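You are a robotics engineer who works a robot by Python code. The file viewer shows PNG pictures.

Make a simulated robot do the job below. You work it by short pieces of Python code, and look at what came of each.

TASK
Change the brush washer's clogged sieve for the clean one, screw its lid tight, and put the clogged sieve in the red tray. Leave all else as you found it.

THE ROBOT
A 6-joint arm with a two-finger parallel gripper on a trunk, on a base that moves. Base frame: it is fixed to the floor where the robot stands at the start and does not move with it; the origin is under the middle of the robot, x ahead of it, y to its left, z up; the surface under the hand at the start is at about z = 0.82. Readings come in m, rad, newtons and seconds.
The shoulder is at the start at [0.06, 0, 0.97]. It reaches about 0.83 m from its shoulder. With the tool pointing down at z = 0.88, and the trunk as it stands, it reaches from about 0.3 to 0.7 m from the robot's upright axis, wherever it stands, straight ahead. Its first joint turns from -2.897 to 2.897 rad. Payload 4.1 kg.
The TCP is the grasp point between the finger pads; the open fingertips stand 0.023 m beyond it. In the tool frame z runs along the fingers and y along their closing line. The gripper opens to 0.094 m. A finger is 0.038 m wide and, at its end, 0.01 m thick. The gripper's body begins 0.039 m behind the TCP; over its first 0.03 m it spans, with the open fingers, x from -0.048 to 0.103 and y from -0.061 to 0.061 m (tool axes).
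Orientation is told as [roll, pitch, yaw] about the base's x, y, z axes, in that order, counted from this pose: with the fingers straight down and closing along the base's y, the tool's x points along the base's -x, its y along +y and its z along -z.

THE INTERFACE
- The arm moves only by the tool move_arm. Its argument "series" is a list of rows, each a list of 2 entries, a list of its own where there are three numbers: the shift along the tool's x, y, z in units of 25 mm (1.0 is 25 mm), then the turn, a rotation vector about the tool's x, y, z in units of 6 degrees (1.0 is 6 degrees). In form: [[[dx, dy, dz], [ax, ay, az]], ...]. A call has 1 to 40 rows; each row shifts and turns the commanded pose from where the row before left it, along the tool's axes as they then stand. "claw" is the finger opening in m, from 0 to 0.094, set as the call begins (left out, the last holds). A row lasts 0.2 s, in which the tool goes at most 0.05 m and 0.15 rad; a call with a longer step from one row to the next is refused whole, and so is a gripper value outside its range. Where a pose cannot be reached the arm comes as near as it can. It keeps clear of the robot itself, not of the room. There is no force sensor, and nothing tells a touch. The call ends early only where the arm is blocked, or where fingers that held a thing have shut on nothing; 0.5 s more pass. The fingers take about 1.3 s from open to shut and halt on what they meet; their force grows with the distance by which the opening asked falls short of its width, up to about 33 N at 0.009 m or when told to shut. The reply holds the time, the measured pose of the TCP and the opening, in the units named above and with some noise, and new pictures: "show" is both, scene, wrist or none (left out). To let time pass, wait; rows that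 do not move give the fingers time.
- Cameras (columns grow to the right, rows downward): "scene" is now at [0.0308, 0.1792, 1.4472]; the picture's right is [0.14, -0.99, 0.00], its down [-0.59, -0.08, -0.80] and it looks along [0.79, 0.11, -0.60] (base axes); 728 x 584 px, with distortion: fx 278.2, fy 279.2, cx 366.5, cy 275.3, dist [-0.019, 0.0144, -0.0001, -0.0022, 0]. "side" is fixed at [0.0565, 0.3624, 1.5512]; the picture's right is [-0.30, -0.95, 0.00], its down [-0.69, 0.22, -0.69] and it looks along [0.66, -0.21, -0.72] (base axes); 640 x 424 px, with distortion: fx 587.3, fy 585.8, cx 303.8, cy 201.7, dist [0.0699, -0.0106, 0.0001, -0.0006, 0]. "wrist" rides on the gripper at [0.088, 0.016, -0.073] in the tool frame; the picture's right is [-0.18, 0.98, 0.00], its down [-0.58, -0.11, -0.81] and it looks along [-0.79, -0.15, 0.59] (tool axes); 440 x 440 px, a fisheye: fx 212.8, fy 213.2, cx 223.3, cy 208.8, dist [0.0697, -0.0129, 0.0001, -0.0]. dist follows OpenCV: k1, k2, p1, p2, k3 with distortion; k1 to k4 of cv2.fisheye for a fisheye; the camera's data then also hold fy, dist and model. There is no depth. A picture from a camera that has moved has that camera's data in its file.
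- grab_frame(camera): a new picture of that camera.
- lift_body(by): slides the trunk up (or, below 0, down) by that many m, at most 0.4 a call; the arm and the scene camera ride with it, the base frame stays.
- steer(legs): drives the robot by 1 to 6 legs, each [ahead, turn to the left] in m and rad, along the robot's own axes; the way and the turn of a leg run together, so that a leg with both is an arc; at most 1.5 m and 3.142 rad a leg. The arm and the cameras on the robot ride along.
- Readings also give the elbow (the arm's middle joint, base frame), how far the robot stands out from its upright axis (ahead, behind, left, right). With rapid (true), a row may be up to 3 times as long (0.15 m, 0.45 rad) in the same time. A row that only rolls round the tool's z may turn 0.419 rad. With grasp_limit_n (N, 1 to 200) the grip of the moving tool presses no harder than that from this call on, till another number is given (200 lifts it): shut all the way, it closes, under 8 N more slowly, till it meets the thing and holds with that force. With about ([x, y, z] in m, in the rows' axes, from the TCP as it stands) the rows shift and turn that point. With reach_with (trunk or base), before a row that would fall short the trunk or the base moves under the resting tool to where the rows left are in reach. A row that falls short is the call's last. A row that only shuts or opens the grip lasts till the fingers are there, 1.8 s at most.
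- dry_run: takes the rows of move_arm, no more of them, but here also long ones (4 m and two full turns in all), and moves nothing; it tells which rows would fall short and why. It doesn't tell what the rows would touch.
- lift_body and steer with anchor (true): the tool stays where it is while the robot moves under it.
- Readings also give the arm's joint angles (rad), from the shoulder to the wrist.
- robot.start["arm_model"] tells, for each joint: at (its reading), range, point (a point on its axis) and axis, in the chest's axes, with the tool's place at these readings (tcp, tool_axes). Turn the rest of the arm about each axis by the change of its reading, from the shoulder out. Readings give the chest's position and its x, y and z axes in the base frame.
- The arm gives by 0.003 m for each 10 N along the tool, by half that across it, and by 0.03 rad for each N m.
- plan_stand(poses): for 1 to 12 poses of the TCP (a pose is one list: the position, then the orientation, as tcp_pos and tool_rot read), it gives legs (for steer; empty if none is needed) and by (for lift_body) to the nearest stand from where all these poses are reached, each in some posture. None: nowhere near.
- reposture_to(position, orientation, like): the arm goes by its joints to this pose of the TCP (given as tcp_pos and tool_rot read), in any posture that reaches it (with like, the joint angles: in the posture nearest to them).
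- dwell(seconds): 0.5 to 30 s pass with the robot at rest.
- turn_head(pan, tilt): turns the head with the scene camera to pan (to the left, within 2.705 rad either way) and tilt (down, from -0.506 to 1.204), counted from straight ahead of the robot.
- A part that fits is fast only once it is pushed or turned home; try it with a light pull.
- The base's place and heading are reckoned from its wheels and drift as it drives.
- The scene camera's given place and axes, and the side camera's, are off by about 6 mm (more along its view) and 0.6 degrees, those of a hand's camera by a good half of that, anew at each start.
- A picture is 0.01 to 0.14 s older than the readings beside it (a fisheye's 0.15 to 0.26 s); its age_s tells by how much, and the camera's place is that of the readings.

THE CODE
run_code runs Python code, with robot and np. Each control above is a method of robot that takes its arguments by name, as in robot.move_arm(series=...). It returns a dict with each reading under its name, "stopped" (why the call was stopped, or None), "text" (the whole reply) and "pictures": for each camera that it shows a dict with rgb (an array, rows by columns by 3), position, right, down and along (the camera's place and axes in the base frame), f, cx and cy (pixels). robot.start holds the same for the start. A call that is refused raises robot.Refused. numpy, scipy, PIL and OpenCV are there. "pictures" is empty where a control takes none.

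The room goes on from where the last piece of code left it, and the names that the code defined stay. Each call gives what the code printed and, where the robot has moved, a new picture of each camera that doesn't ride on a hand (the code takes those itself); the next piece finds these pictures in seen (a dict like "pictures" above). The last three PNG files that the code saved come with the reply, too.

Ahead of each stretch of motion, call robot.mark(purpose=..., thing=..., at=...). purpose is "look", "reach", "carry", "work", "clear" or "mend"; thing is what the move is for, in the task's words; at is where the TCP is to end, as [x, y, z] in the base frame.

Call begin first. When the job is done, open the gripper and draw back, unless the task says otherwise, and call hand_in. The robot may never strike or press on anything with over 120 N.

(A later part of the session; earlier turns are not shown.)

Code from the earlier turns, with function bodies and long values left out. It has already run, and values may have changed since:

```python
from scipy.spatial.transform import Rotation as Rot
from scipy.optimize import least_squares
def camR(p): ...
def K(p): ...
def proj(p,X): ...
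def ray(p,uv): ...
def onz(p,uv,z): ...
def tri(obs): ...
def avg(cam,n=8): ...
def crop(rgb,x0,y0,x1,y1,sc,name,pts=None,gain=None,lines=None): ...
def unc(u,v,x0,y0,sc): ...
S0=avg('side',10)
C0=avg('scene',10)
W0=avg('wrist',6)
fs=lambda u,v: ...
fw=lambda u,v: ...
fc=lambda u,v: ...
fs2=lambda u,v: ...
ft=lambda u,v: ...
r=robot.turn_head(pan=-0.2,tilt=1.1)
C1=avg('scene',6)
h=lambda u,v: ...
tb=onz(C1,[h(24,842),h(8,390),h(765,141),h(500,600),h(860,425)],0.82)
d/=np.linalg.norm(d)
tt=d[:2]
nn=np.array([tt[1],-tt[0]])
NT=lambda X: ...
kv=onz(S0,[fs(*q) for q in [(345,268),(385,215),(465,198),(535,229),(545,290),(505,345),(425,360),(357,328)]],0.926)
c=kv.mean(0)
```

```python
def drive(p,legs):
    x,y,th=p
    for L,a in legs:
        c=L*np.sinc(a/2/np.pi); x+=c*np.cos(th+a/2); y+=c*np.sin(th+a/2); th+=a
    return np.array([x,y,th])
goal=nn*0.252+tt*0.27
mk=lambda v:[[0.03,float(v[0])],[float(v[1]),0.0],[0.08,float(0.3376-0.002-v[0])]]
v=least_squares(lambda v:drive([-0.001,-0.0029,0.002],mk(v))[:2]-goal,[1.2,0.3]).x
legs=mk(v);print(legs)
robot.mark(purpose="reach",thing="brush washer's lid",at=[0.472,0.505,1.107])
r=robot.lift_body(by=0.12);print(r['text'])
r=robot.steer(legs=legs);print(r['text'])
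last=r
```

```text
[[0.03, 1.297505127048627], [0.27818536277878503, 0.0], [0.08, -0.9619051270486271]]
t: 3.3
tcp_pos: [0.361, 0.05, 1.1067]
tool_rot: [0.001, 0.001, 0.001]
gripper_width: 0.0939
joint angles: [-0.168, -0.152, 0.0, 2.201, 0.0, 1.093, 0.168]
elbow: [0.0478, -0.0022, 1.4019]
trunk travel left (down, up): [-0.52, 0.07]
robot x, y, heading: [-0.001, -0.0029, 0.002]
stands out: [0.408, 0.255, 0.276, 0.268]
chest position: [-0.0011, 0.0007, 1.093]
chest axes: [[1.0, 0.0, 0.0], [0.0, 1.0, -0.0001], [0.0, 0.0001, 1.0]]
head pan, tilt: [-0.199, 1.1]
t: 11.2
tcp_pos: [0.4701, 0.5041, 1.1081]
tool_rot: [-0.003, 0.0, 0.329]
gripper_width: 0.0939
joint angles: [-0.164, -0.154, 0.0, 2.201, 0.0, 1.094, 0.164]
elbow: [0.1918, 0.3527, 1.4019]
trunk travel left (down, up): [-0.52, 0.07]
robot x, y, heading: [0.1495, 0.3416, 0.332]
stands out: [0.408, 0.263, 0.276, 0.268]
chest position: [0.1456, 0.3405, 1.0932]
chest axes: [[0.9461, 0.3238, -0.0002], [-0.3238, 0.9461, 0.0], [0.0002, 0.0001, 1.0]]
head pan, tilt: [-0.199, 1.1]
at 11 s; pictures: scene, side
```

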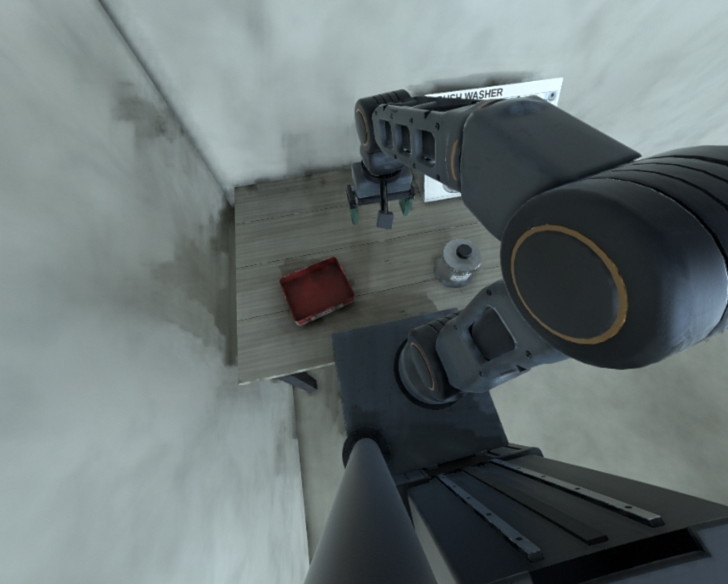

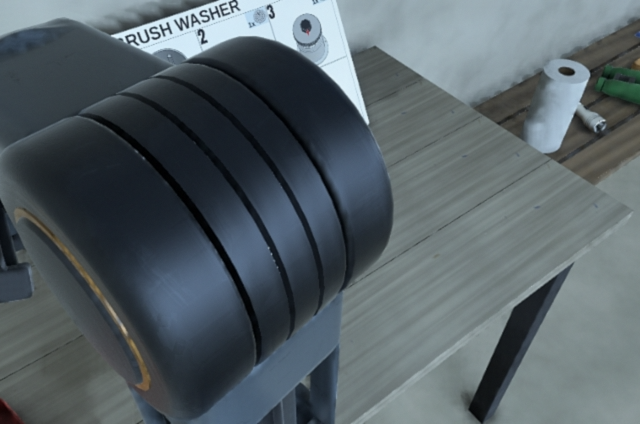

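```python
W1=avg('wrist',6);C2=avg('scene',6)
print({k:v for k,v in W1.items() if k!='rgb'})
KN=np.array([0.507,0.276,0.926]);SV=np.array([0.787,0.56,0.843])
crop(W1['rgb'],0,0,440,440,2,'a.png',pts=proj(W1,[KN,SV]))
crop(C2['rgb'],425,225,495,295,12,'b.png',gain=1,pts=proj(C2,[KN]))
print(proj(W1,[KN,SV]))
```

```text
{'position': array([0.384 , 0.4924, 1.1812]), 'right': array([-0.144 ,  0.9896, -0.0023]), 'down': array([0.585 , 0.0869, 0.8063]), 'along': array([ 0.7981,  0.1148, -0.5915]), 'f': 212.8, 'cx': 223.3, 'cy': 208.8, 'fy': 213.2, 'dist': array([ 0.0697, -0.0129,  0.0001, -0.    ]), 'model': 'fisheye', 'age_s': 0.224}
[[ 57.69693528  99.31319976]
 [227.17192838 196.30439347]]
at 11 s; pictures: a.png, b.png
```

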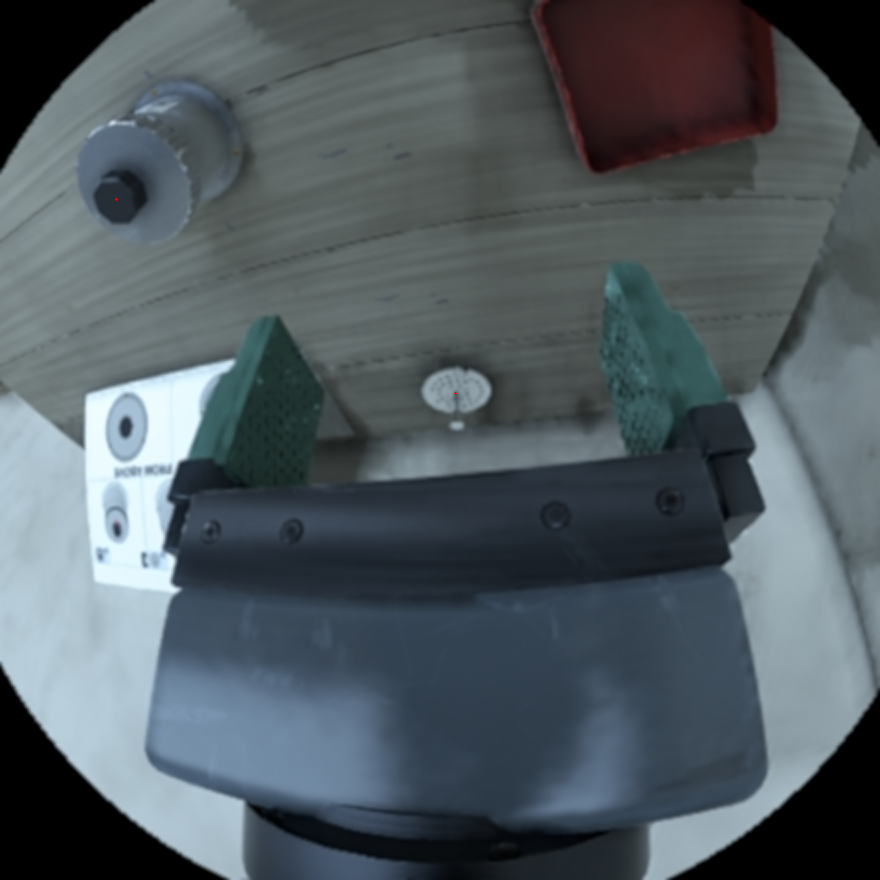

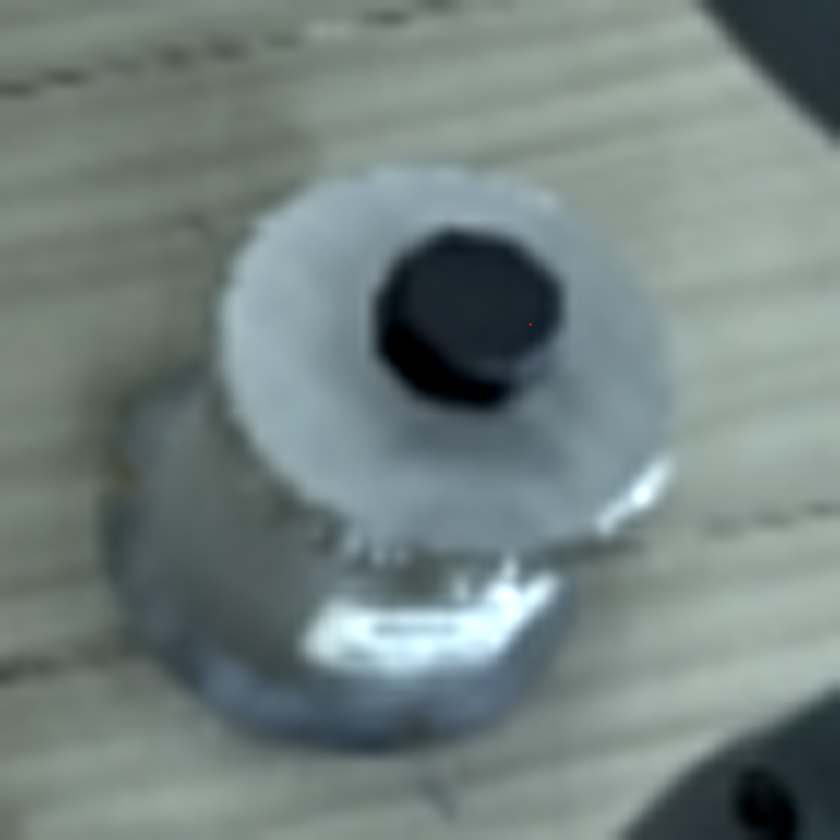

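```python
R0=np.diag([-1.,1,-1])
def Rt(rpy): return Rot.from_euler('xyz',rpy).as_matrix()@R0
def Ry(y): return Rt([0,0,y])
cmd={'p':np.array(last['tcp_pos']),'R':Rt(last['tool_rot']),'yaw':last['tool_rot'][2]}
def rows_from(poses,c=None):
    c=c or cmd; p,R=c['p'].copy(),c['R'].copy(); rows=[]
    for q in poses:
        pn=np.array(q[:3]);Rn=Ry(q[3]) if len(q)==4 else Rt([q[4],q[5],q[3]])
        rows.append([(R.T@(pn-p)/0.025).round(6).tolist(),(Rot.from_matrix(R.T@Rn).as_rotvec()/np.radians(6)).round(6).tolist()]);p,R=pn,Rn
    return rows,p,R
def bez(ctrl,step=0.035,ang=0.14,ease=True):
    ctrl=np.array(ctrl,float);u=np.linspace(0,1,400)[:,None,None];Q=ctrl[None]
    while Q.shape[1]>1: Q=Q[:,:-1]*(1-u)+Q[:,1:]*u
    Q=Q[:,0];d=np.diff(Q,axis=0);cst=np.maximum(np.linalg.norm(d[:,:3],axis=1)/step,abs(d[:,3])/ang);s_=np.r_[0,np.cumsum(cst)]
    n=max(1,int(np.ceil(s_[-1]+(1 if ease else 0))));w=np.ones(n)
    if ease and n>2:w[0]=w[-1]=0.5
    tg=np.cumsum(w)/w.sum()*s_[-1]
    return [np.array([np.interp(t,s_,Q[:,k]) for k in range(Q.shape[1])]) for t in tg]
def here(): return np.r_[cmd['p'],cmd['yaw']]
def run(poses,quiet=False,**kw):
    global last
    rows,p,R=rows_from(poses)
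    r=robot.move_arm(series=rows,**kw);last=r
    cmd['p'],cmd['R'],cmd['yaw']=p,R,poses[-1][3]
    e=Rot.from_matrix(Rt(r['tool_rot'])@R.T).as_rotvec()
    print('t',r['t'],'stop',r['stopped'],'tcp',r['tcp_pos'],'err mm',((np.array(r['tcp_pos'])-p)*1000).round(1),'rot',r['tool_rot'],'rerr',e.round(3),'w',r['gripper_width'],'q',r['joint angles'],'trunk',r['chest position'][2])
    if r['stopped']: print(r['text'])
    return r
def dry(poses,c=None): print(robot.dry_run(series=rows_from(poses,c)[0])['text'])
V={}
def shot(name,n=6):
    p=avg('wrist',n);p['tcp']=np.array(last['tcp_pos']);p['R']=Rt(last['tool_rot']);p['w']=last['gripper_width'];V[name]=p;return p
W1['tcp']=np.array(last['tcp_pos']);W1['R']=Rt(last['tool_rot']);V['w1']=W1
y0=np.radians(-183.2)
path=bez([here(),[0.505,0.29,1.08,-1.9],[0.507,0.276,1.03,-2.9],[0.507,0.276,0.975,y0]],ang=0.145)
print(len(path));print(np.round(path,3))
dry(path+[[0.507,0.276,0.93,y0],[0.507,0.276,0.93,y0+2],[0.507,0.276,0.93,y0+4],[0.507,0.276,0.93,y0+5.8]])
dry([[0.787,0.56,0.95,0.3],[0.79,0.562,0.88,0.3],[0.4,0.655,0.97,0.9],[0.4,0.655,0.885,0.9]])
```

```text
26
[[ 0.471  0.497  1.107  0.258]
 [ 0.473  0.484  1.105  0.117]
 [ 0.476  0.471  1.103 -0.024]
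 [ 0.478  0.458  1.101 -0.165]
 [ 0.48   0.445  1.099 -0.306]
 [ 0.482  0.433  1.097 -0.447]
 [ 0.484  0.421  1.094 -0.588]
 [ 0.486  0.409  1.091 -0.729]
 [ 0.487  0.398  1.089 -0.87 ]
 [ 0.489  0.387  1.086 -1.011]
 [ 0.491  0.376  1.082 -1.152]
 [ 0.493  0.365  1.079 -1.293]
 [ 0.494  0.355  1.075 -1.434]
 [ 0.496  0.345  1.071 -1.575]
 [ 0.497  0.336  1.067 -1.716]
 [ 0.499  0.327  1.063 -1.857]
 [ 0.5    0.319  1.058 -1.998]
 [ 0.501  0.311  1.052 -2.14 ]
 [ 0.503  0.303  1.046 -2.281]
 [ 0.504  0.297  1.04  -2.422]
 [ 0.505  0.291  1.033 -2.563]
 [ 0.506  0.286  1.024 -2.704]
 [ 0.506  0.281  1.014 -2.845]
 [ 0.507  0.278  1.002 -2.986]
 [ 0.507  0.276  0.986 -3.127]
 [ 0.507  0.276  0.975 -3.197]]
every row is in reach
every row is in reach
at 11 s; pictures: scene, side
```

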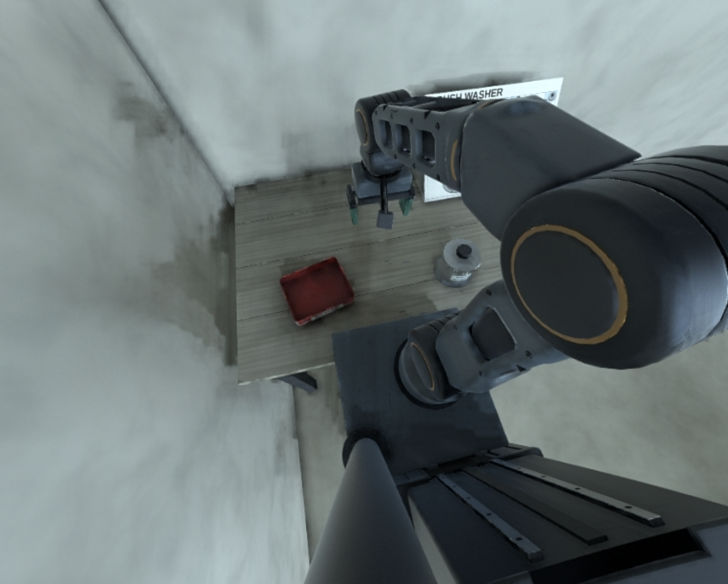

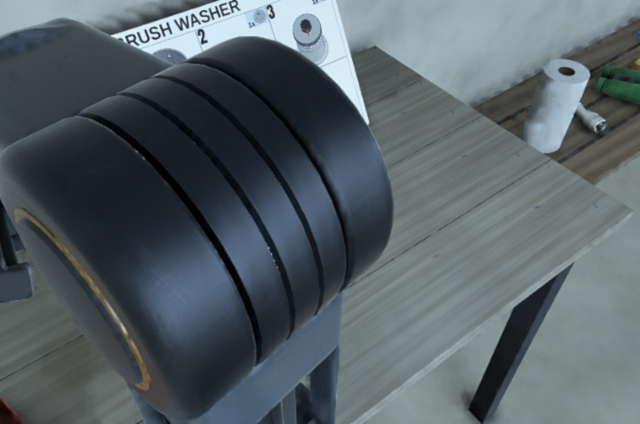

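```python
robot.mark(purpose="reach",thing="brush washer's lid",at=[0.507,0.276,0.931])
run(path[:15],claw=0.065);shot('w2')
run(path[15:]);shot('w3')
crop(V['w2']['rgb'],0,0,440,440,2,'a.png',pts=proj(V['w2'],[KN]))
crop(V['w3']['rgb'],0,0,440,440,2,'b.png',pts=proj(V['w3'],[KN]))
```

```text
t 15.1 stop None tcp [0.4975, 0.3364, 1.0668] err mm [ 0.1  0.4 -0.5] rot [0.002, 0.002, -1.713] rerr [ 0.002 -0.002  0.003] w 0.0649 q [0.408, -0.117, 0.0, 2.3, 0.002, 0.956, 1.634] trunk 1.0932
t 17.8 stop None tcp [0.5086, 0.2771, 0.9733] err mm [ 1.6  1.1 -1.7] rot [-0.003, -0.004, 3.084] rerr [ 0.003  0.004 -0.002] w 0.0649 q [0.595, 0.157, 0.0, 2.332, 0.005, 0.658, 2.93] trunk 1.0932
at 18 s; pictures: scene, side, a.png, b.png
```

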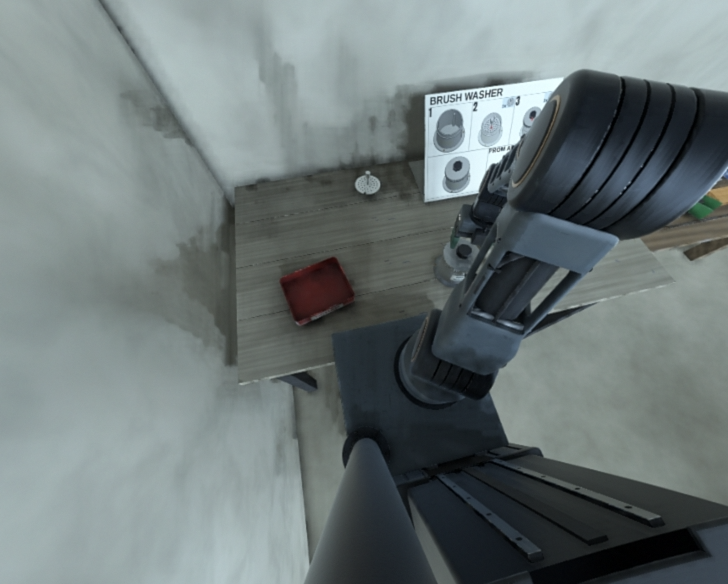

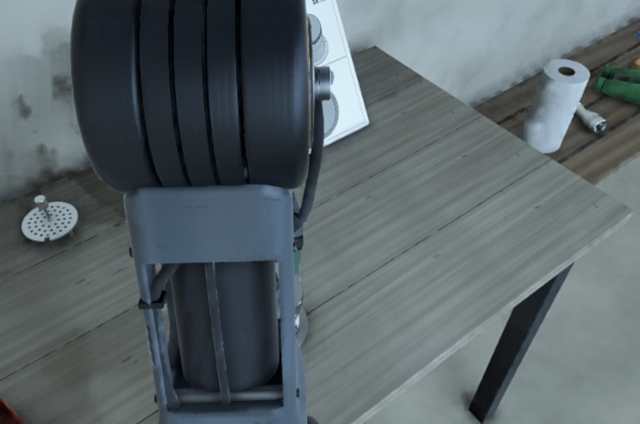

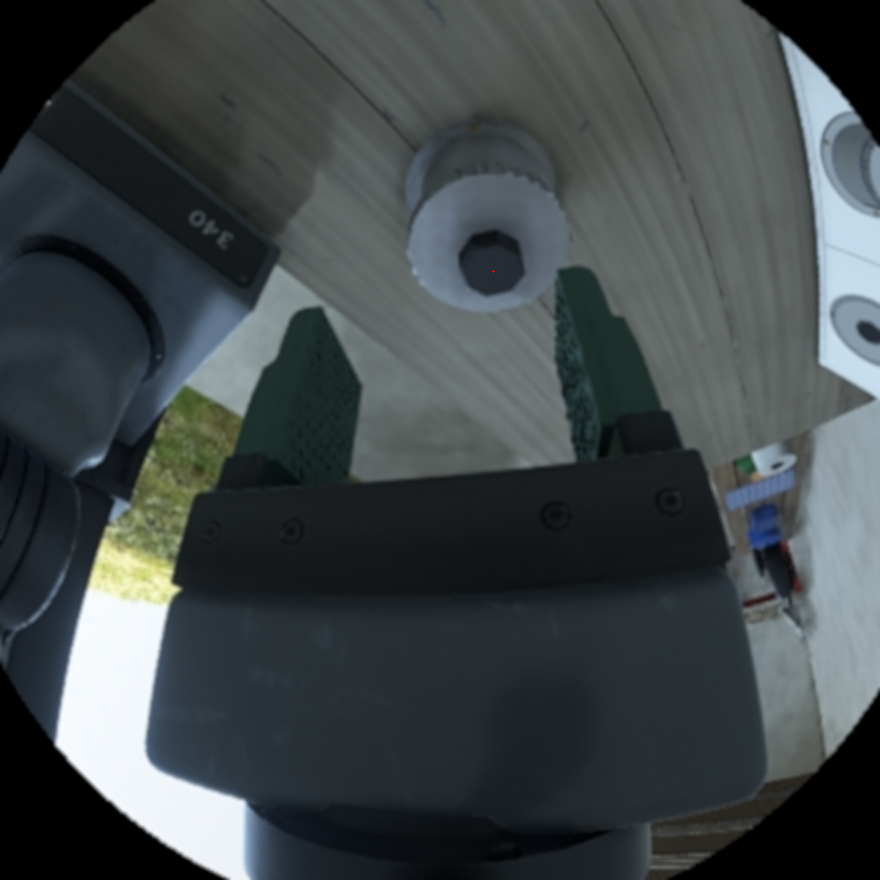

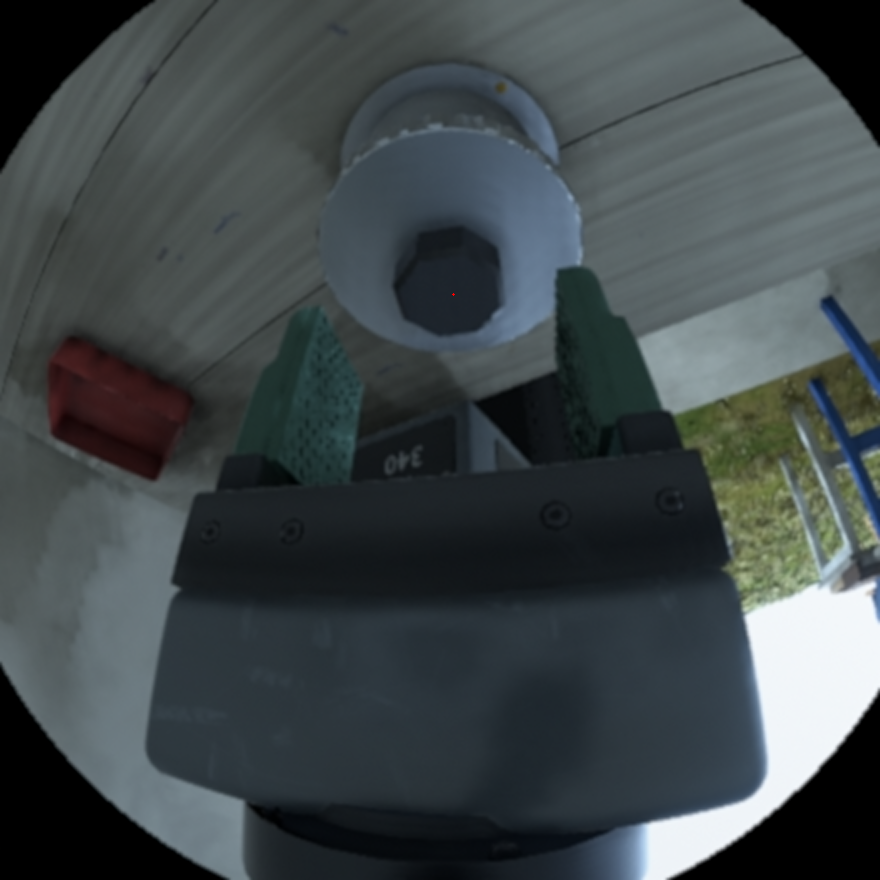

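```python
def cropg(rgb,x0,y0,x1,y1,sc,name,pts=None,g=0.6):
    crop(255*(np.asarray(rgb,float)/255)**g,x0,y0,x1,y1,sc,name,pts=pts,gain=1)
cropg(V['w1']['rgb'],30,25,130,125,10,'a.png')
cropg(V['w2']['rgb'],190,50,300,160,9,'b.png')
cropg(V['w3']['rgb'],140,20,310,190,6,'c.png')
```

```text
at 18 s; pictures: a.png, b.png, c.png
```

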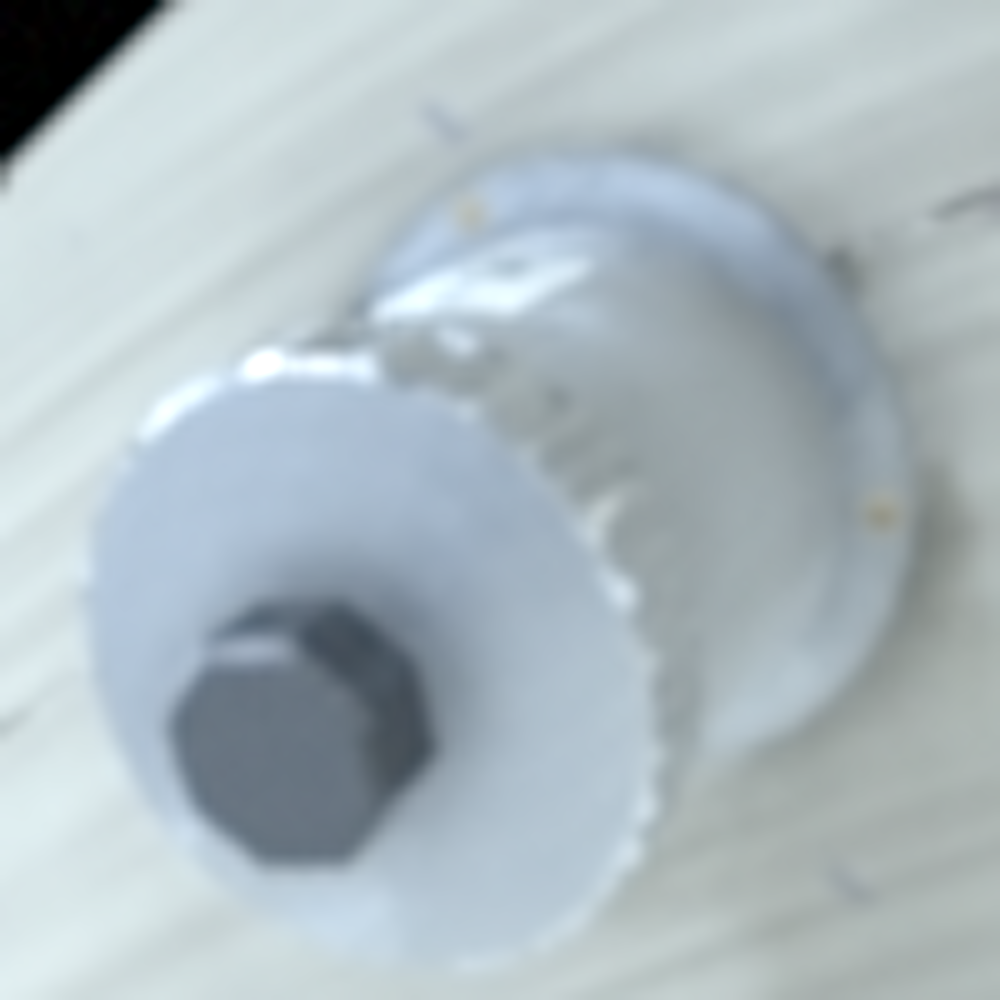

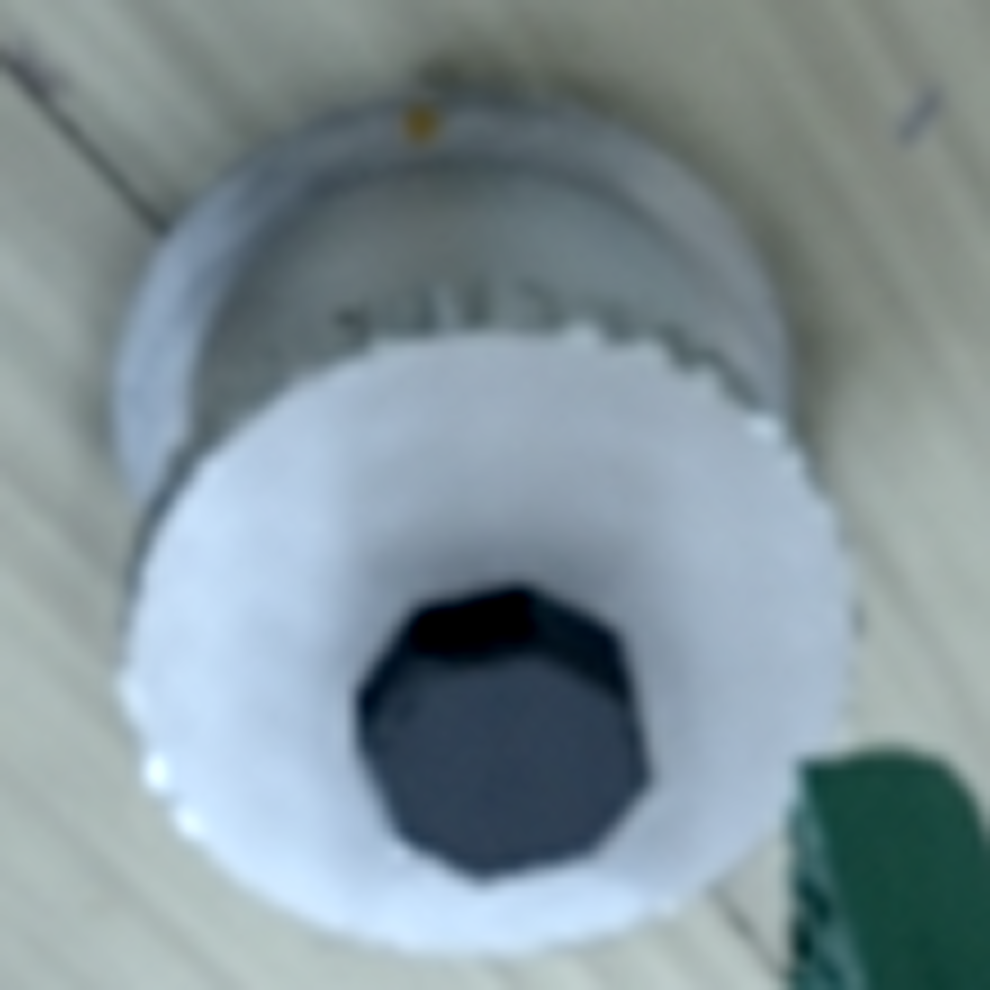

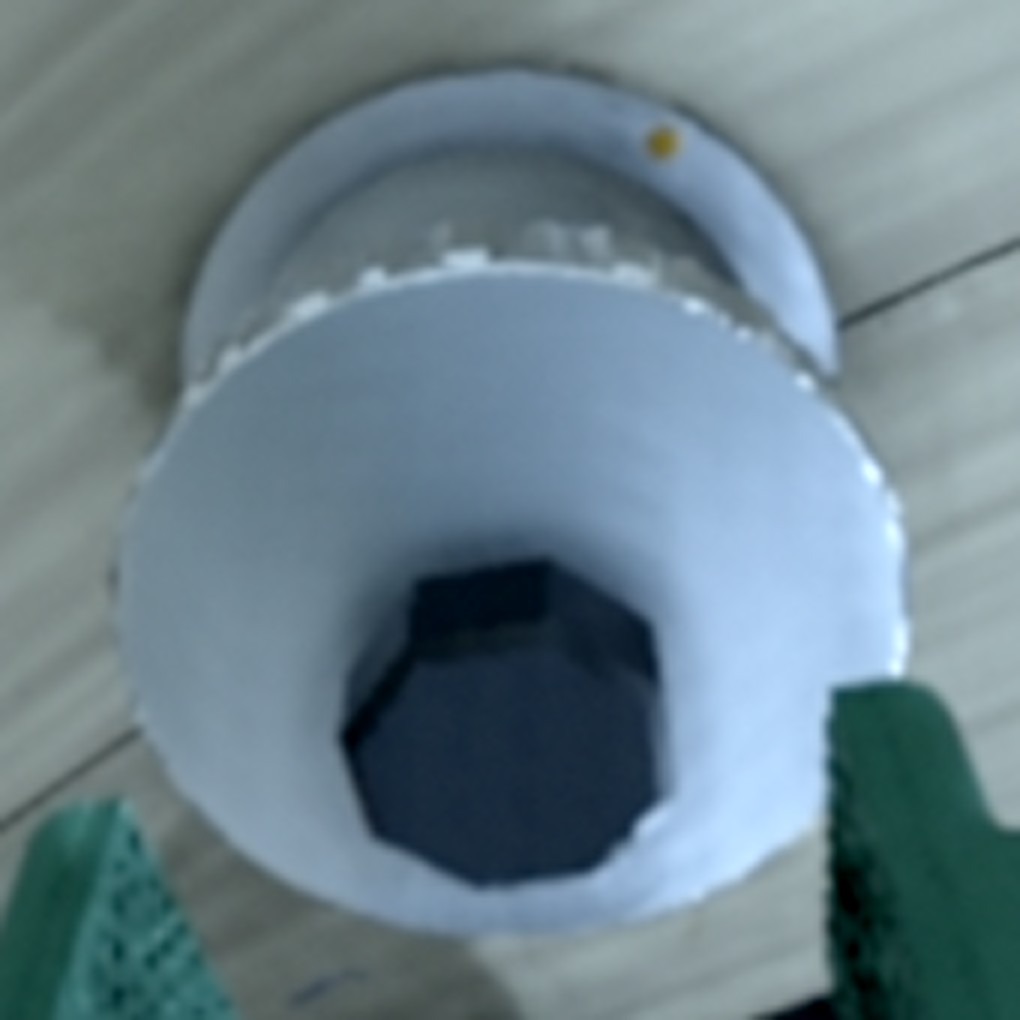

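```python
f1=lambda q:unc(*q,30,25,10);f2=lambda q:unc(*q,190,50,9);f3=lambda q:unc(*q,140,20,6);fh=lambda q:unc(*q,0,0,2)
def fix(p,he):
    q=dict(p);R=p['R'];q['position']=np.array(p['position'])+R@he[:3]
    D=Rot.from_rotvec(R@he[3:6]).as_matrix()
    for k in('right','down','along'): q[k]=D@np.array(p[k])
    return q
lidE={'w3':[f3(q) for q in [(500,268),(400,280),(300,320),(200,400),(145,490),(120,580),(125,680),(170,775),(250,855),(350,910),(450,933),(550,936),(650,918),(750,872),(800,835),(900,660),(900,560),(870,470),(800,378),(700,308),(600,275)]],
 'w2':[f2(q) for q in [(480,333),(370,350),(280,395),(200,470),(145,565),(125,670),(150,775),(230,872),(340,930),(470,953),(600,937),(700,893),(845,690),(852,600),(820,505),(740,410),(630,352)]],
 'w1':[f1(q) for q in [(88,560),(92,650),(130,770),(200,865),(330,945),(450,968),(560,935),(635,840),(655,720),(620,590),(540,475),(420,392),(300,372),(190,405),(115,480)]]}
flE={'w3':[f3(q) for q in [(185,360),(205,270),(260,183),(340,118),(430,80),(520,70),(620,85),(700,125),(780,205),(825,290),(838,350)]],
 'w2':[f2(q) for q in [(120,460),(113,390),(130,305),(190,210),(280,140),(600,125),(700,190),(765,280),(790,370)]],
 'w1':[f1(q) for q in [(420,230),(520,168),(610,155),(700,175),(790,235),(870,335),(912,470),(905,600),(850,685),(770,738)]]}
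knB={'w3':[f3(q) for q in [(415,580),(552,558),(652,625)]],'w2':[f2(q) for q in [(412,607),(522,583),(622,632),(355,700)]],'w1':[f1(q) for q in [(345,597),(418,660),(440,750),(258,602)]]}
knT={'w3':[f3(q) for q in [(370,835),(478,888),(592,872),(338,738)]],'w2':[f2(q) for q in [(393,835),(482,884),(592,856),(654,778)]],'w1':[f1(q) for q in [(168,722),(188,805),(262,868),(350,865)]]}
scr={'w1':[f1((472,213)),f1((881,513))],'w2':[f2((421,122))],'w3':[f3((661,143))]}
marks={'m1':{'w1':f1((852,885)),'w2':f2((920,116)),'w3':fh((338,29))},
       'm2':{'w1':fh((333,153)),'w2':fh((434,11))}}
def circ_res(p,uv,c,z,r):
    X=onz(p,uv,z);d=X[:,:2]-c;u=d/np.linalg.norm(d,axis=1,keepdims=True)
    A=np.c_[c+u*r,np.full(len(u),z)];T=np.c_[-u[:,1],u[:,0],np.zeros(len(u))]
    a=proj(p,A);t_=proj(p,A+1e-4*T)-a;t_/=np.linalg.norm(t_,axis=1,keepdims=True);e=np.array(uv)-a
    return e[:,0]*t_[:,1]-e[:,1]*t_[:,0]
def poly_res(p,uv,c,z,r,ph,n):
    X=onz(p,uv,z);a=np.arctan2(X[:,1]-c[1],X[:,0]-c[0]);a=np.round((a-ph)/(2*np.pi/n))*2*np.pi/n+ph
    return (proj(p,np.c_[c[0]+r*np.cos(a),c[1]+r*np.sin(a),np.full(len(a),z)])-np.array(uv)).ravel()
names='cx cy zt rf zl rl rk ph zk rs phs'.split()
def resid(x,free=True):
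    he=x[:6];m=dict(zip(names,x[6:]));c=np.array([m['cx'],m['cy']]);out=[he[:3]/(0.002 if free else 1e-6)*0.4,he[3:]/(0.004 if free else 1e-6)*0.4]
    for k in lidE:
        p=fix(V[k],he)
        out+=[circ_res(p,lidE[k],c,m['zl'],m['rl'])*.6,circ_res(p,flE[k],c,m['zt']+0.003,m['rf'])*.5,poly_res(p,knB[k],c,m['zl'],m['rk'],m['ph'],8),poly_res(p,knT[k],c,m['zk'],m['rk'],m['ph'],8)*.7,poly_res(p,scr[k],c,m['zt']+0.004,m['rs'],m['phs'],3)]
    for i,(n_,o) in enumerate(marks.items()):
        X=[x[17+2*i],x[18+2*i],m['zt']]
        for k,uv in o.items(): out.append((proj(fix(V[k],he),X)[0]-uv)*.7)
    return np.concatenate(out)
x0=np.r_[np.zeros(6),0.508,0.277,0.818,0.062,0.906,0.052,0.019,0.337,0.924,0.055,np.radians(199),np.concatenate([onz(V['w1'],[o['w1']],0.818)[0,:2] for o in marks.values()])]
for free in (False,True):
    sol=least_squares(resid,x0,args=(free,),x_scale=0.01)
    sd=np.sqrt(np.diag(np.linalg.inv(sol.jac.T@sol.jac)))*0.4
    print(free,np.sqrt(np.mean(sol.fun**2)),sol.x[:6].round(4),sd[:6].round(4),{n:(round(a,4),round(b,4)) for n,a,b in zip(names,sol.x[6:].tolist(),sd[6:].tolist())})
HE=sol.x[:6].copy();M=dict(zip(names,sol.x[6:]))
p=V['w3'];w=0.0649/2
tips=np.array([[x,s*w,z] for s in(-1,1) for x in (-0.019,0.019) for z in (0.023,0.0,-0.02)])
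cropg(p['rgb'],100,110,360,260,4,'a.png',pts=np.r_[proj(fix(p,HE),p['tcp']+tips@p['R'].T)])
```

```text
False 0.8868588597094204 [-0.  0. -0. -0. -0. -0.] [0. 0. 0. 0. 0. 0.] {'cx': (0.5072, 0.0001), 'cy': (0.2769, 0.0001), 'zt': (0.8168, 0.0006), 'rf': (0.0581, 0.0002), 'zl': (0.9084, 0.0002), 'rl': (0.0498, 0.0001), 'rk': (0.0185, 0.0001), 'ph': (0.334, 0.0059), 'zk': (0.9275, 0.0003), 'rs': (0.0532, 0.0003), 'phs': (3.4884, 0.0052)}
True 0.8119957386691582 [ 0.0021  0.0017 -0.0002 -0.0009 -0.0099  0.0068] [0.0008 0.0006 0.002  0.0016 0.0023 0.0023] {'cx': (0.5071, 0.0002), 'cy': (0.2758, 0.0003), 'zt': (0.8146, 0.0021), 'rf': (0.0583, 0.0002), 'zl': (0.9077, 0.002), 'rl': (0.0504, 0.0002), 'rk': (0.0187, 0.0001), 'ph': (0.3223, 0.0062), 'zk': (0.9269, 0.002), 'rs': (0.0531, 0.0003), 'phs': (3.4666, 0.0057)}
at 18 s; pictures: a.png
```

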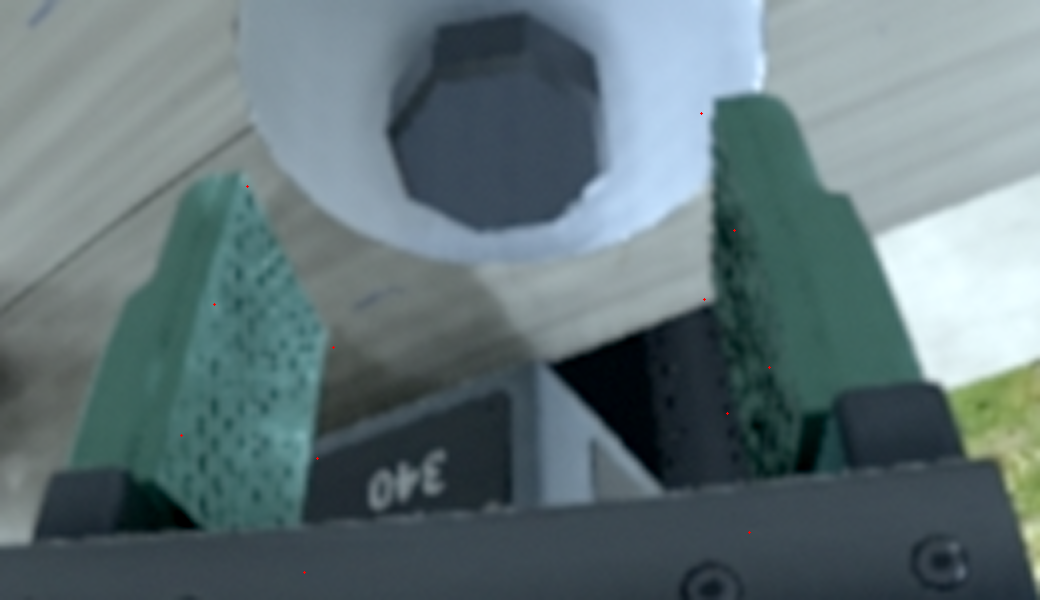

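```python
ff=lambda q:unc(*q,100,110,4)
fing=[('w3',-1,1,ff((243,173))),('w3',-1,-1,ff((328,330))),('w3',1,1,ff((715,100))),('w3',1,-1,ff((713,285)))]
def fres(he,dw,hw):
    o=[]
    for k,s_,sx,uv in fing:
        p=V[k];o.append(proj(fix(p,he),p['tcp']+p['R']@np.array([sx*hw,s_*(p['w']/2+dw),0.023]))[0]-uv)
    return np.concatenate(o)*0.4
sol=least_squares(lambda x:np.r_[resid(x[:-2]),fres(x[:6],x[-2],x[-1])],np.r_[x0,0,0.019],x_scale=0.01,loss='soft_l1',f_scale=0.5)
print(sol.x[:6].round(4),{n:round(a,4) for n,a in zip(names,sol.x[6:].tolist())},sol.x[-2:]);print(sol.fun.round(1))
HE=sol.x[:6].copy();M=dict(zip(names,sol.x[6:]))
def circ(c,z,r,n=60,ph=0): a=np.arange(n)*2*np.pi/n+ph;return np.c_[c[0]+r*np.cos(a),c[1]+r*np.sin(a),np.full(n,z)]
c=[M['cx'],M['cy']]
mod=np.r_[circ(c,M['zl'],M['rl']),circ(c,M['zt']+.003,M['rf']),circ(c,M['zl'],M['rk'],8,M['ph']),circ(c,M['zk'],M['rk'],8,M['ph'])]
cropg(V['w3']['rgb'],140,20,310,190,6,'c.png',pts=proj(fix(V['w3'],HE),mod))
```

```text
[ 0.0008  0.0011 -0.0028 -0.0028 -0.0053  0.0082] {'cx': 0.5068, 'cy': 0.2762, 'zt': 0.8171, 'rf': 0.0583, 'zl': 0.9084, 'rl': 0.0503, 'rk': 0.0188, 'ph': 0.3094, 'zk': 0.9295, 'rs': 0.0532, 'phs': 3.4678} [0.00142507 0.01858931]
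[ 0.2  0.2 -0.6 -0.3 -0.5  0.8 -0.3 -0.5 -0.3 -0.1  0.4  0.4  0.3  0.4
  0.6  0.5  0.7  0.6  0.4  0.4  0.3  0.4  0.5  0.3  0.1 -0.3 -0.4  0.2
  0.3  0.4  0.4  0.1  0.  -0.2 -0.1  0.  -0.2 -0.4  2.1 -4.  -0.6 -3.4
 -1.4 -4.2  1.2  0.1  0.1 -0.3  0.2 -0.   1.4  0.4 -0.1 -0.6 -0.7 -1.
 -0.8 -0.5 -0.3 -0.4 -0.3  0.1  0.3  0.3  0.2  0.1  0.1 -0.2 -0.2 -0.5
 -0.6 -0.1 -0.2 -0.2 -0.   0.1  0.3  0.1 -0.1 -0.3  0.6 -2.2  0.1 -2.
 -1.4 -1.9  0.6 -3.8 -0.3  0.1 -0.3 -0.3 -0.9  0.4 -0.7  0.8  0.1  0.3
  0.1  0.4  0.4  0.3  0.5  0.3 -0.  -0.2 -0.5 -0.6 -0.5 -0.4 -0.1  0.
 -0.   0.3  0.1 -0.1 -0.1  0.   0.  -0.1 -0.5 -0.3 -0.1  2.4 -1.   2.2
 -1.   1.7 -1.2  3.1 -1.3  0.2 -0.2  0.5  0.1  0.3 -0.2 -0.4  0.2  0.4
  0.3  0.1  0.3 -0.3 -0.1 -0.4  0.3 -0.4 -0.2 -0.2  0.1 -0.1 -0.1  0.1
  0.2 -0.1  0.4 -0.2 -0.2  0.1 -0.2]
at 18 s; pictures: c.png
```

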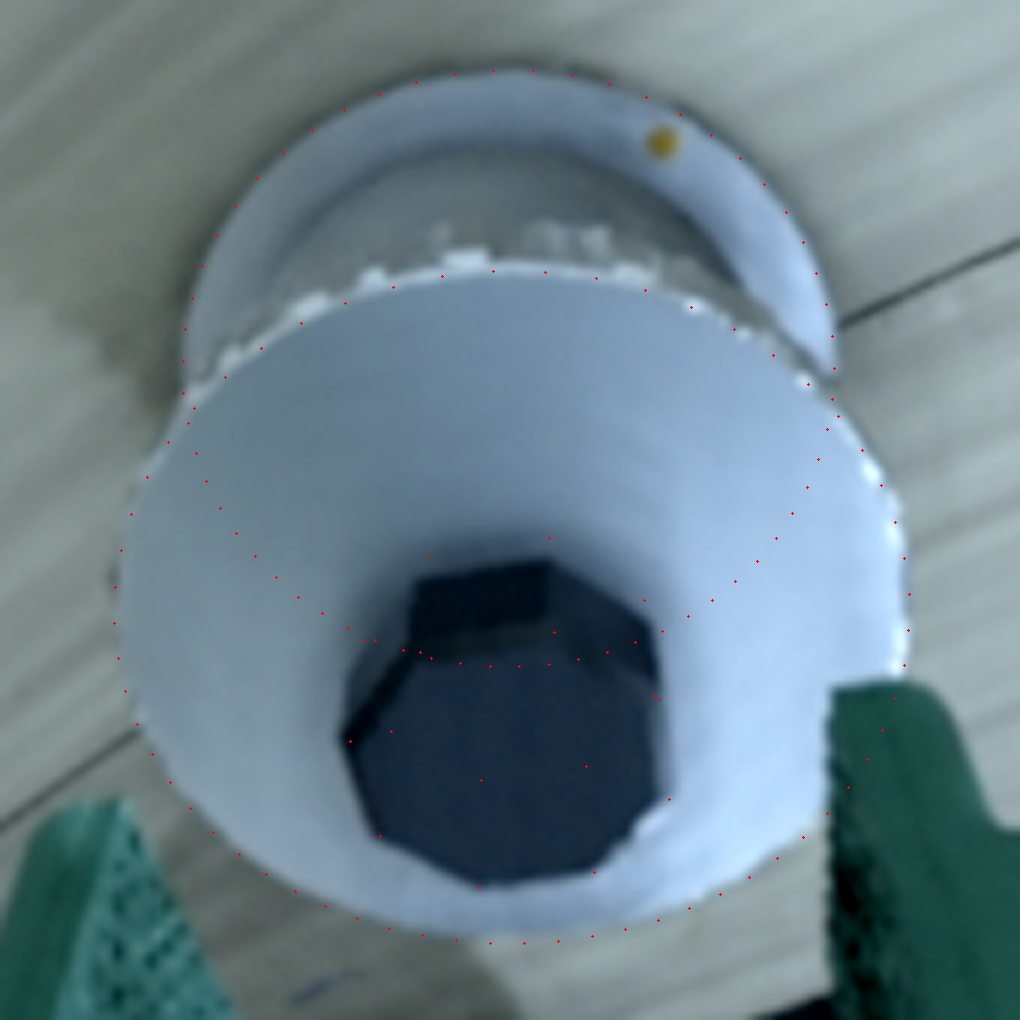

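```python
names='cx cy zt rf zl rl rk ph zk rs phs zb rk2'.split()
def resid(x):
    he=x[:6];m=dict(zip(names,x[6:]));c=np.array([m['cx'],m['cy']]);out=[he[:3]/0.0025*0.4,he[3:]/0.005*0.4]
    for k in lidE:
        p=fix(V[k],he)
        out+=[circ_res(p,lidE[k],c,m['zl'],m['rl'])*.6,circ_res(p,flE[k],c,m['zt']+0.003,m['rf'])*.5,poly_res(p,knB[k],c,m['zb'],m['rk2'],m['ph'],8),poly_res(p,knT[k],c,m['zk'],m['rk'],m['ph'],8)*.7,poly_res(p,scr[k],c,m['zt']+0.004,m['rs'],m['phs'],3)]
    for i,(n_,o) in enumerate(marks.items()):
        X=[x[19+2*i],x[20+2*i],m['zt']]
        for k,uv in o.items(): out.append((proj(fix(V[k],he),X)[0]-uv)*.7)
    out.append(fres(he,x[23],x[24]))
    return np.concatenate(out)
x1=np.r_[x0[:17],0.912,0.019,x0[17:],0,0.019]
sol=least_squares(resid,x1,x_scale=0.01,loss='soft_l1',f_scale=0.5);X1=sol.x.copy()
print(np.sqrt(np.mean(sol.fun**2)),sol.x[:6].round(4),{n:round(a,4) for n,a in zip(names,sol.x[6:].tolist())},sol.x[-2:])
HE=sol.x[:6].copy();M=dict(zip(names,sol.x[6:]))
for k,p in V.items(): print(k,(p['R'].T@(p['position']-p['tcp'])).round(4),(camR(p)@p['R']).round(4).tolist())
```

```text
0.27049633257232353 [-0.0004  0.0008 -0.0021 -0.0022 -0.0023  0.0083] {'cx': 0.5065, 'cy': 0.2766, 'zt': 0.8176, 'rf': 0.0581, 'zl': 0.9068, 'rl': 0.0501, 'rk': 0.0199, 'ph': 0.3317, 'zk': 0.9284, 'rs': 0.0531, 'phs': 3.4696, 'zb': 0.9151, 'rk2': 0.0197} [0.00108412 0.01835509]
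w1 [ 0.0853  0.0165 -0.0731] [[-0.1835, 0.9831, -0.0006], [-0.5817, -0.1092, -0.806], [-0.7924, -0.1474, 0.5919]]
w2 [ 0.0883  0.0173 -0.0717] [[-0.1841, 0.9829, -0.0009], [-0.5791, -0.1093, -0.8079], [-0.7942, -0.1482, 0.5893]]
w3 [ 0.0873  0.016  -0.0711] [[-0.1849, 0.9827, -0.0003], [-0.581, -0.1095, -0.8066], [-0.7927, -0.149, 0.5911]]
at 18 s; pictures: none, as the robot has not moved
```

```python
Rs=Rt([0.001,0.001,0.001]);OFF=Rs.T@(W0['position']-np.array([0.3609,0.05025,0.98705]));CA=camR(W0)@Rs
print(OFF,CA)
def settle(p):
    U,_,Vt=np.linalg.svd(camR(p).T@CA);p['R']=U@Vt;p['tcp']=np.array(p['position'])-p['R']@OFF;return p
def shot(name,n=6):
    robot.grab_frame(camera='wrist');robot.grab_frame(camera='wrist')
    p=settle(avg('wrist',n));p['w']=last['gripper_width'];V[name]=p
    print(name,'settled',p['tcp'].round(4),'err mm',((p['tcp']-cmd['p'])*1000).round(1),'rerr',Rot.from_matrix(p['R']@cmd['R'].T).as_rotvec().round(4));return p
for k in V: settle(V[k]);print(k,V[k]['tcp'].round(4),Rot.from_matrix(V[k]['R']@R0).as_euler('xyz').round(4))
sol=least_squares(resid,x1,x_scale=0.01,loss='soft_l1',f_scale=0.5);X1=sol.x.copy()
print(np.sqrt(np.mean(sol.fun**2)),sol.x[:6].round(4),{n:round(a,4) for n,a in zip(names,sol.x[6:].tolist())},sol.x[-2:])
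HE=sol.x[:6].copy();M=dict(zip(names,sol.x[6:]));print(path[14],path[-1])
```

```text
[ 0.08795701  0.01621095 -0.07304591] [[-1.85381715e-01  9.82615703e-01 -1.02766739e-04]
 [-5.81283818e-01 -1.09775908e-01 -8.06291866e-01]
 [-7.92343708e-01 -1.49383459e-01  5.91558865e-01]]
w1 [0.4725 0.5055 1.1082] [-0.0023  0.0004  0.3309]
w2 [0.4988 0.3363 1.0657] [ 2.3000e-03 -9.0000e-04 -1.7117e+00]
w3 [0.5079 0.2773 0.9714] [-2.9000e-03 -4.5000e-03  3.0845e+00]
0.2696418242854368 [-0.0003  0.0007 -0.0011 -0.0024 -0.0024  0.008 ] {'cx': 0.5065, 'cy': 0.2766, 'zt': 0.8166, 'rf': 0.0581, 'zl': 0.9058, 'rl': 0.0501, 'rk': 0.0199, 'ph': 0.332, 'zk': 0.9273, 'rs': 0.0531, 'phs': 3.4697, 'zb': 0.9141, 'rk2': 0.0197} [0.00138886 0.01850366]
[ 0.49741072  0.33599329  1.06726508 -1.71633705] [ 0.507       0.276       0.975      -3.19744319]
at 18 s; pictures: none, as the robot has not moved
```

```python
for i in range(3):
    r=robot.grab_frame(camera='wrist');print(r.keys(),r['pictures']['wrist']['position'],r['pictures']['wrist']['along'])
print(V['w3']['position'])
r=robot.dwell(seconds=0.5);print(r['text'])
shot('tmp',2);del V['tmp']
```

```text
dict_keys(['stopped', 'text', 'taken', 'pictures']) [0.5951 0.2559 1.044 ] [-0.7851  0.1963 -0.5875]
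dict_keys(['stopped', 'text', 'taken', 'pictures']) [0.5951 0.2559 1.044 ] [-0.7851  0.1963 -0.5875]
dict_keys(['stopped', 'text', 'taken', 'pictures']) [0.5951 0.2559 1.044 ] [-0.7851  0.1963 -0.5875]
[0.5951 0.2559 1.044 ]
t: 18.3
tcp_pos: [0.5087, 0.2772, 0.9735]
tool_rot: [-0.004, -0.004, 3.087]
gripper_width: 0.0649
joint angles: [0.593, 0.157, 0.0, 2.332, 0.003, 0.658, 2.929]
elbow: [0.2846, 0.3363, 1.3939]
trunk travel left (down, up): [-0.52, 0.07]
robot x, y, heading: [0.1494, 0.3416, 0.332]
stands out: [0.426, 0.263, 0.276, 0.268]
chest position: [0.1454, 0.3404, 1.0932]
chest axes: [[0.946, 0.3241, 0.0], [-0.3241, 0.946, 0.0], [0.0, 0.0, 1.0]]
head pan, tilt: [-0.199, 1.1]
tmp settled [0.509  0.2777 0.9725] err mm [ 2.   1.7 -2.5] rerr [0.0051 0.0021 0.0023]
at 18 s; pictures: scene, side
```

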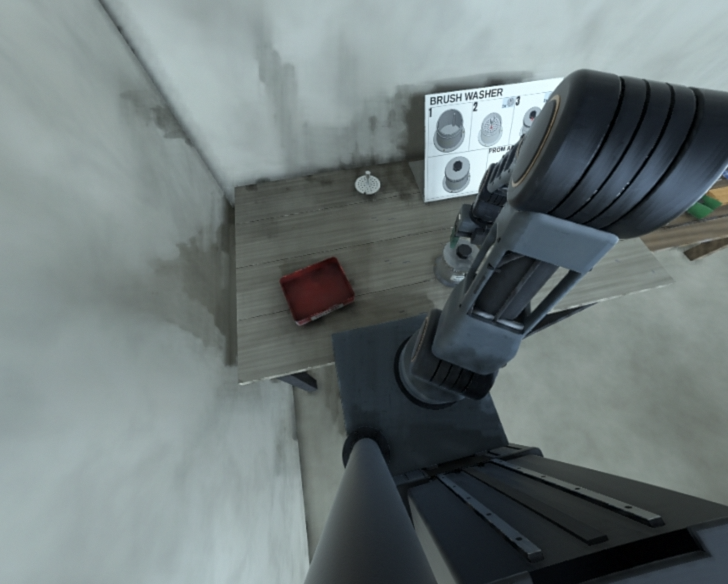

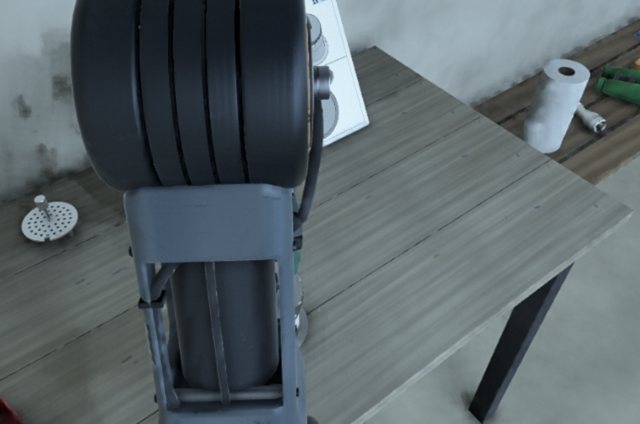

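```python
U,_,Vt=np.linalg.svd(CA);CA=U@Vt;OFF=np.array([0.088,0.016,-0.073])
def setpose(p,tcp,R):
    p['tcp']=np.array(tcp,float);p['R']=R;p['position']=p['tcp']+R@OFF;p['right'],p['down'],p['along']=CA@R.T;return p
def shot(name,n=6):
    p=setpose(avg('wrist',n),last['tcp_pos'],Rt(last['tool_rot']));p['w']=last['gripper_width'];V[name]=p;return p
setpose(V['w1'],[0.4701,0.5041,1.1081],Rt([-0.0026,0.0002,0.330]));setpose(V['w2'],[0.4975,0.3364,1.0668],Rt([0.002,0.0007,-1.7124]));setpose(V['w3'],[0.50865,0.27715,0.9734],Rt([-0.0037,-0.0037,3.086]))
sol=least_squares(resid,x1,x_scale=0.01,loss='soft_l1',f_scale=0.5);X1=sol.x.copy()
print(np.sqrt(np.mean(sol.fun**2)),sol.x[:6].round(4),{n:round(a,4) for n,a in zip(names,sol.x[6:].tolist())},sol.x[-2:])
HE=sol.x[:6].copy();M=dict(zip(names,sol.x[6:]))
def sync():
    y=last['tool_rot'][2];cmd['yaw']=y+2*np.pi*np.round((cmd['yaw']-y)/(2*np.pi));cmd['p']=np.array(last['tcp_pos']);cmd['R']=Rt(last['tool_rot'])
sync();cmd['R']=V['w3']['R'].copy()
CX,CY=M['cx'],M['cy'];y0=M['ph']-np.pi/8-np.pi;ZG=0.933
assert abs(CX-0.5065)<0.002 and abs(CY-0.2766)<0.002
run(bez([here(),[CX,CY,ZG,y0]],step=0.015),claw=0.06)
p=shot('w4');c=[CX,CY]
mod=np.r_[circ(c,M['zl'],M['rl']),circ(c,M['zb'],M['rk'],8,M['ph']),circ(c,M['zk'],M['rk'],8,M['ph'])]
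cropg(p['rgb'],100,50,360,260,4,'a.png',pts=proj(fix(p,HE),mod))
```

```text
0.23851682274676017 [-0.0016  0.0006 -0.0002 -0.0018 -0.0003  0.0011] {'cx': 0.5058, 'cy': 0.2764, 'zt': 0.8168, 'rf': 0.0583, 'zl': 0.906, 'rl': 0.0502, 'rk': 0.0198, 'ph': 0.3398, 'zk': 0.9277, 'rs': 0.0533, 'phs': 3.4813, 'zb': 0.9143, 'rk2': 0.0197} [0.00101228 0.01819798]
t 19.4 stop None tcp [0.5054, 0.2764, 0.9336] err mm [-0.4  0.   0.6] rot [0.004, 0.0, 3.087] rerr [-0.004  0.    -0.002] w 0.0598 q [0.599, 0.258, 0.0, 2.367, -0.007, 0.513, 2.934] trunk 1.0932
at 19 s; pictures: scene, side, a.png
```

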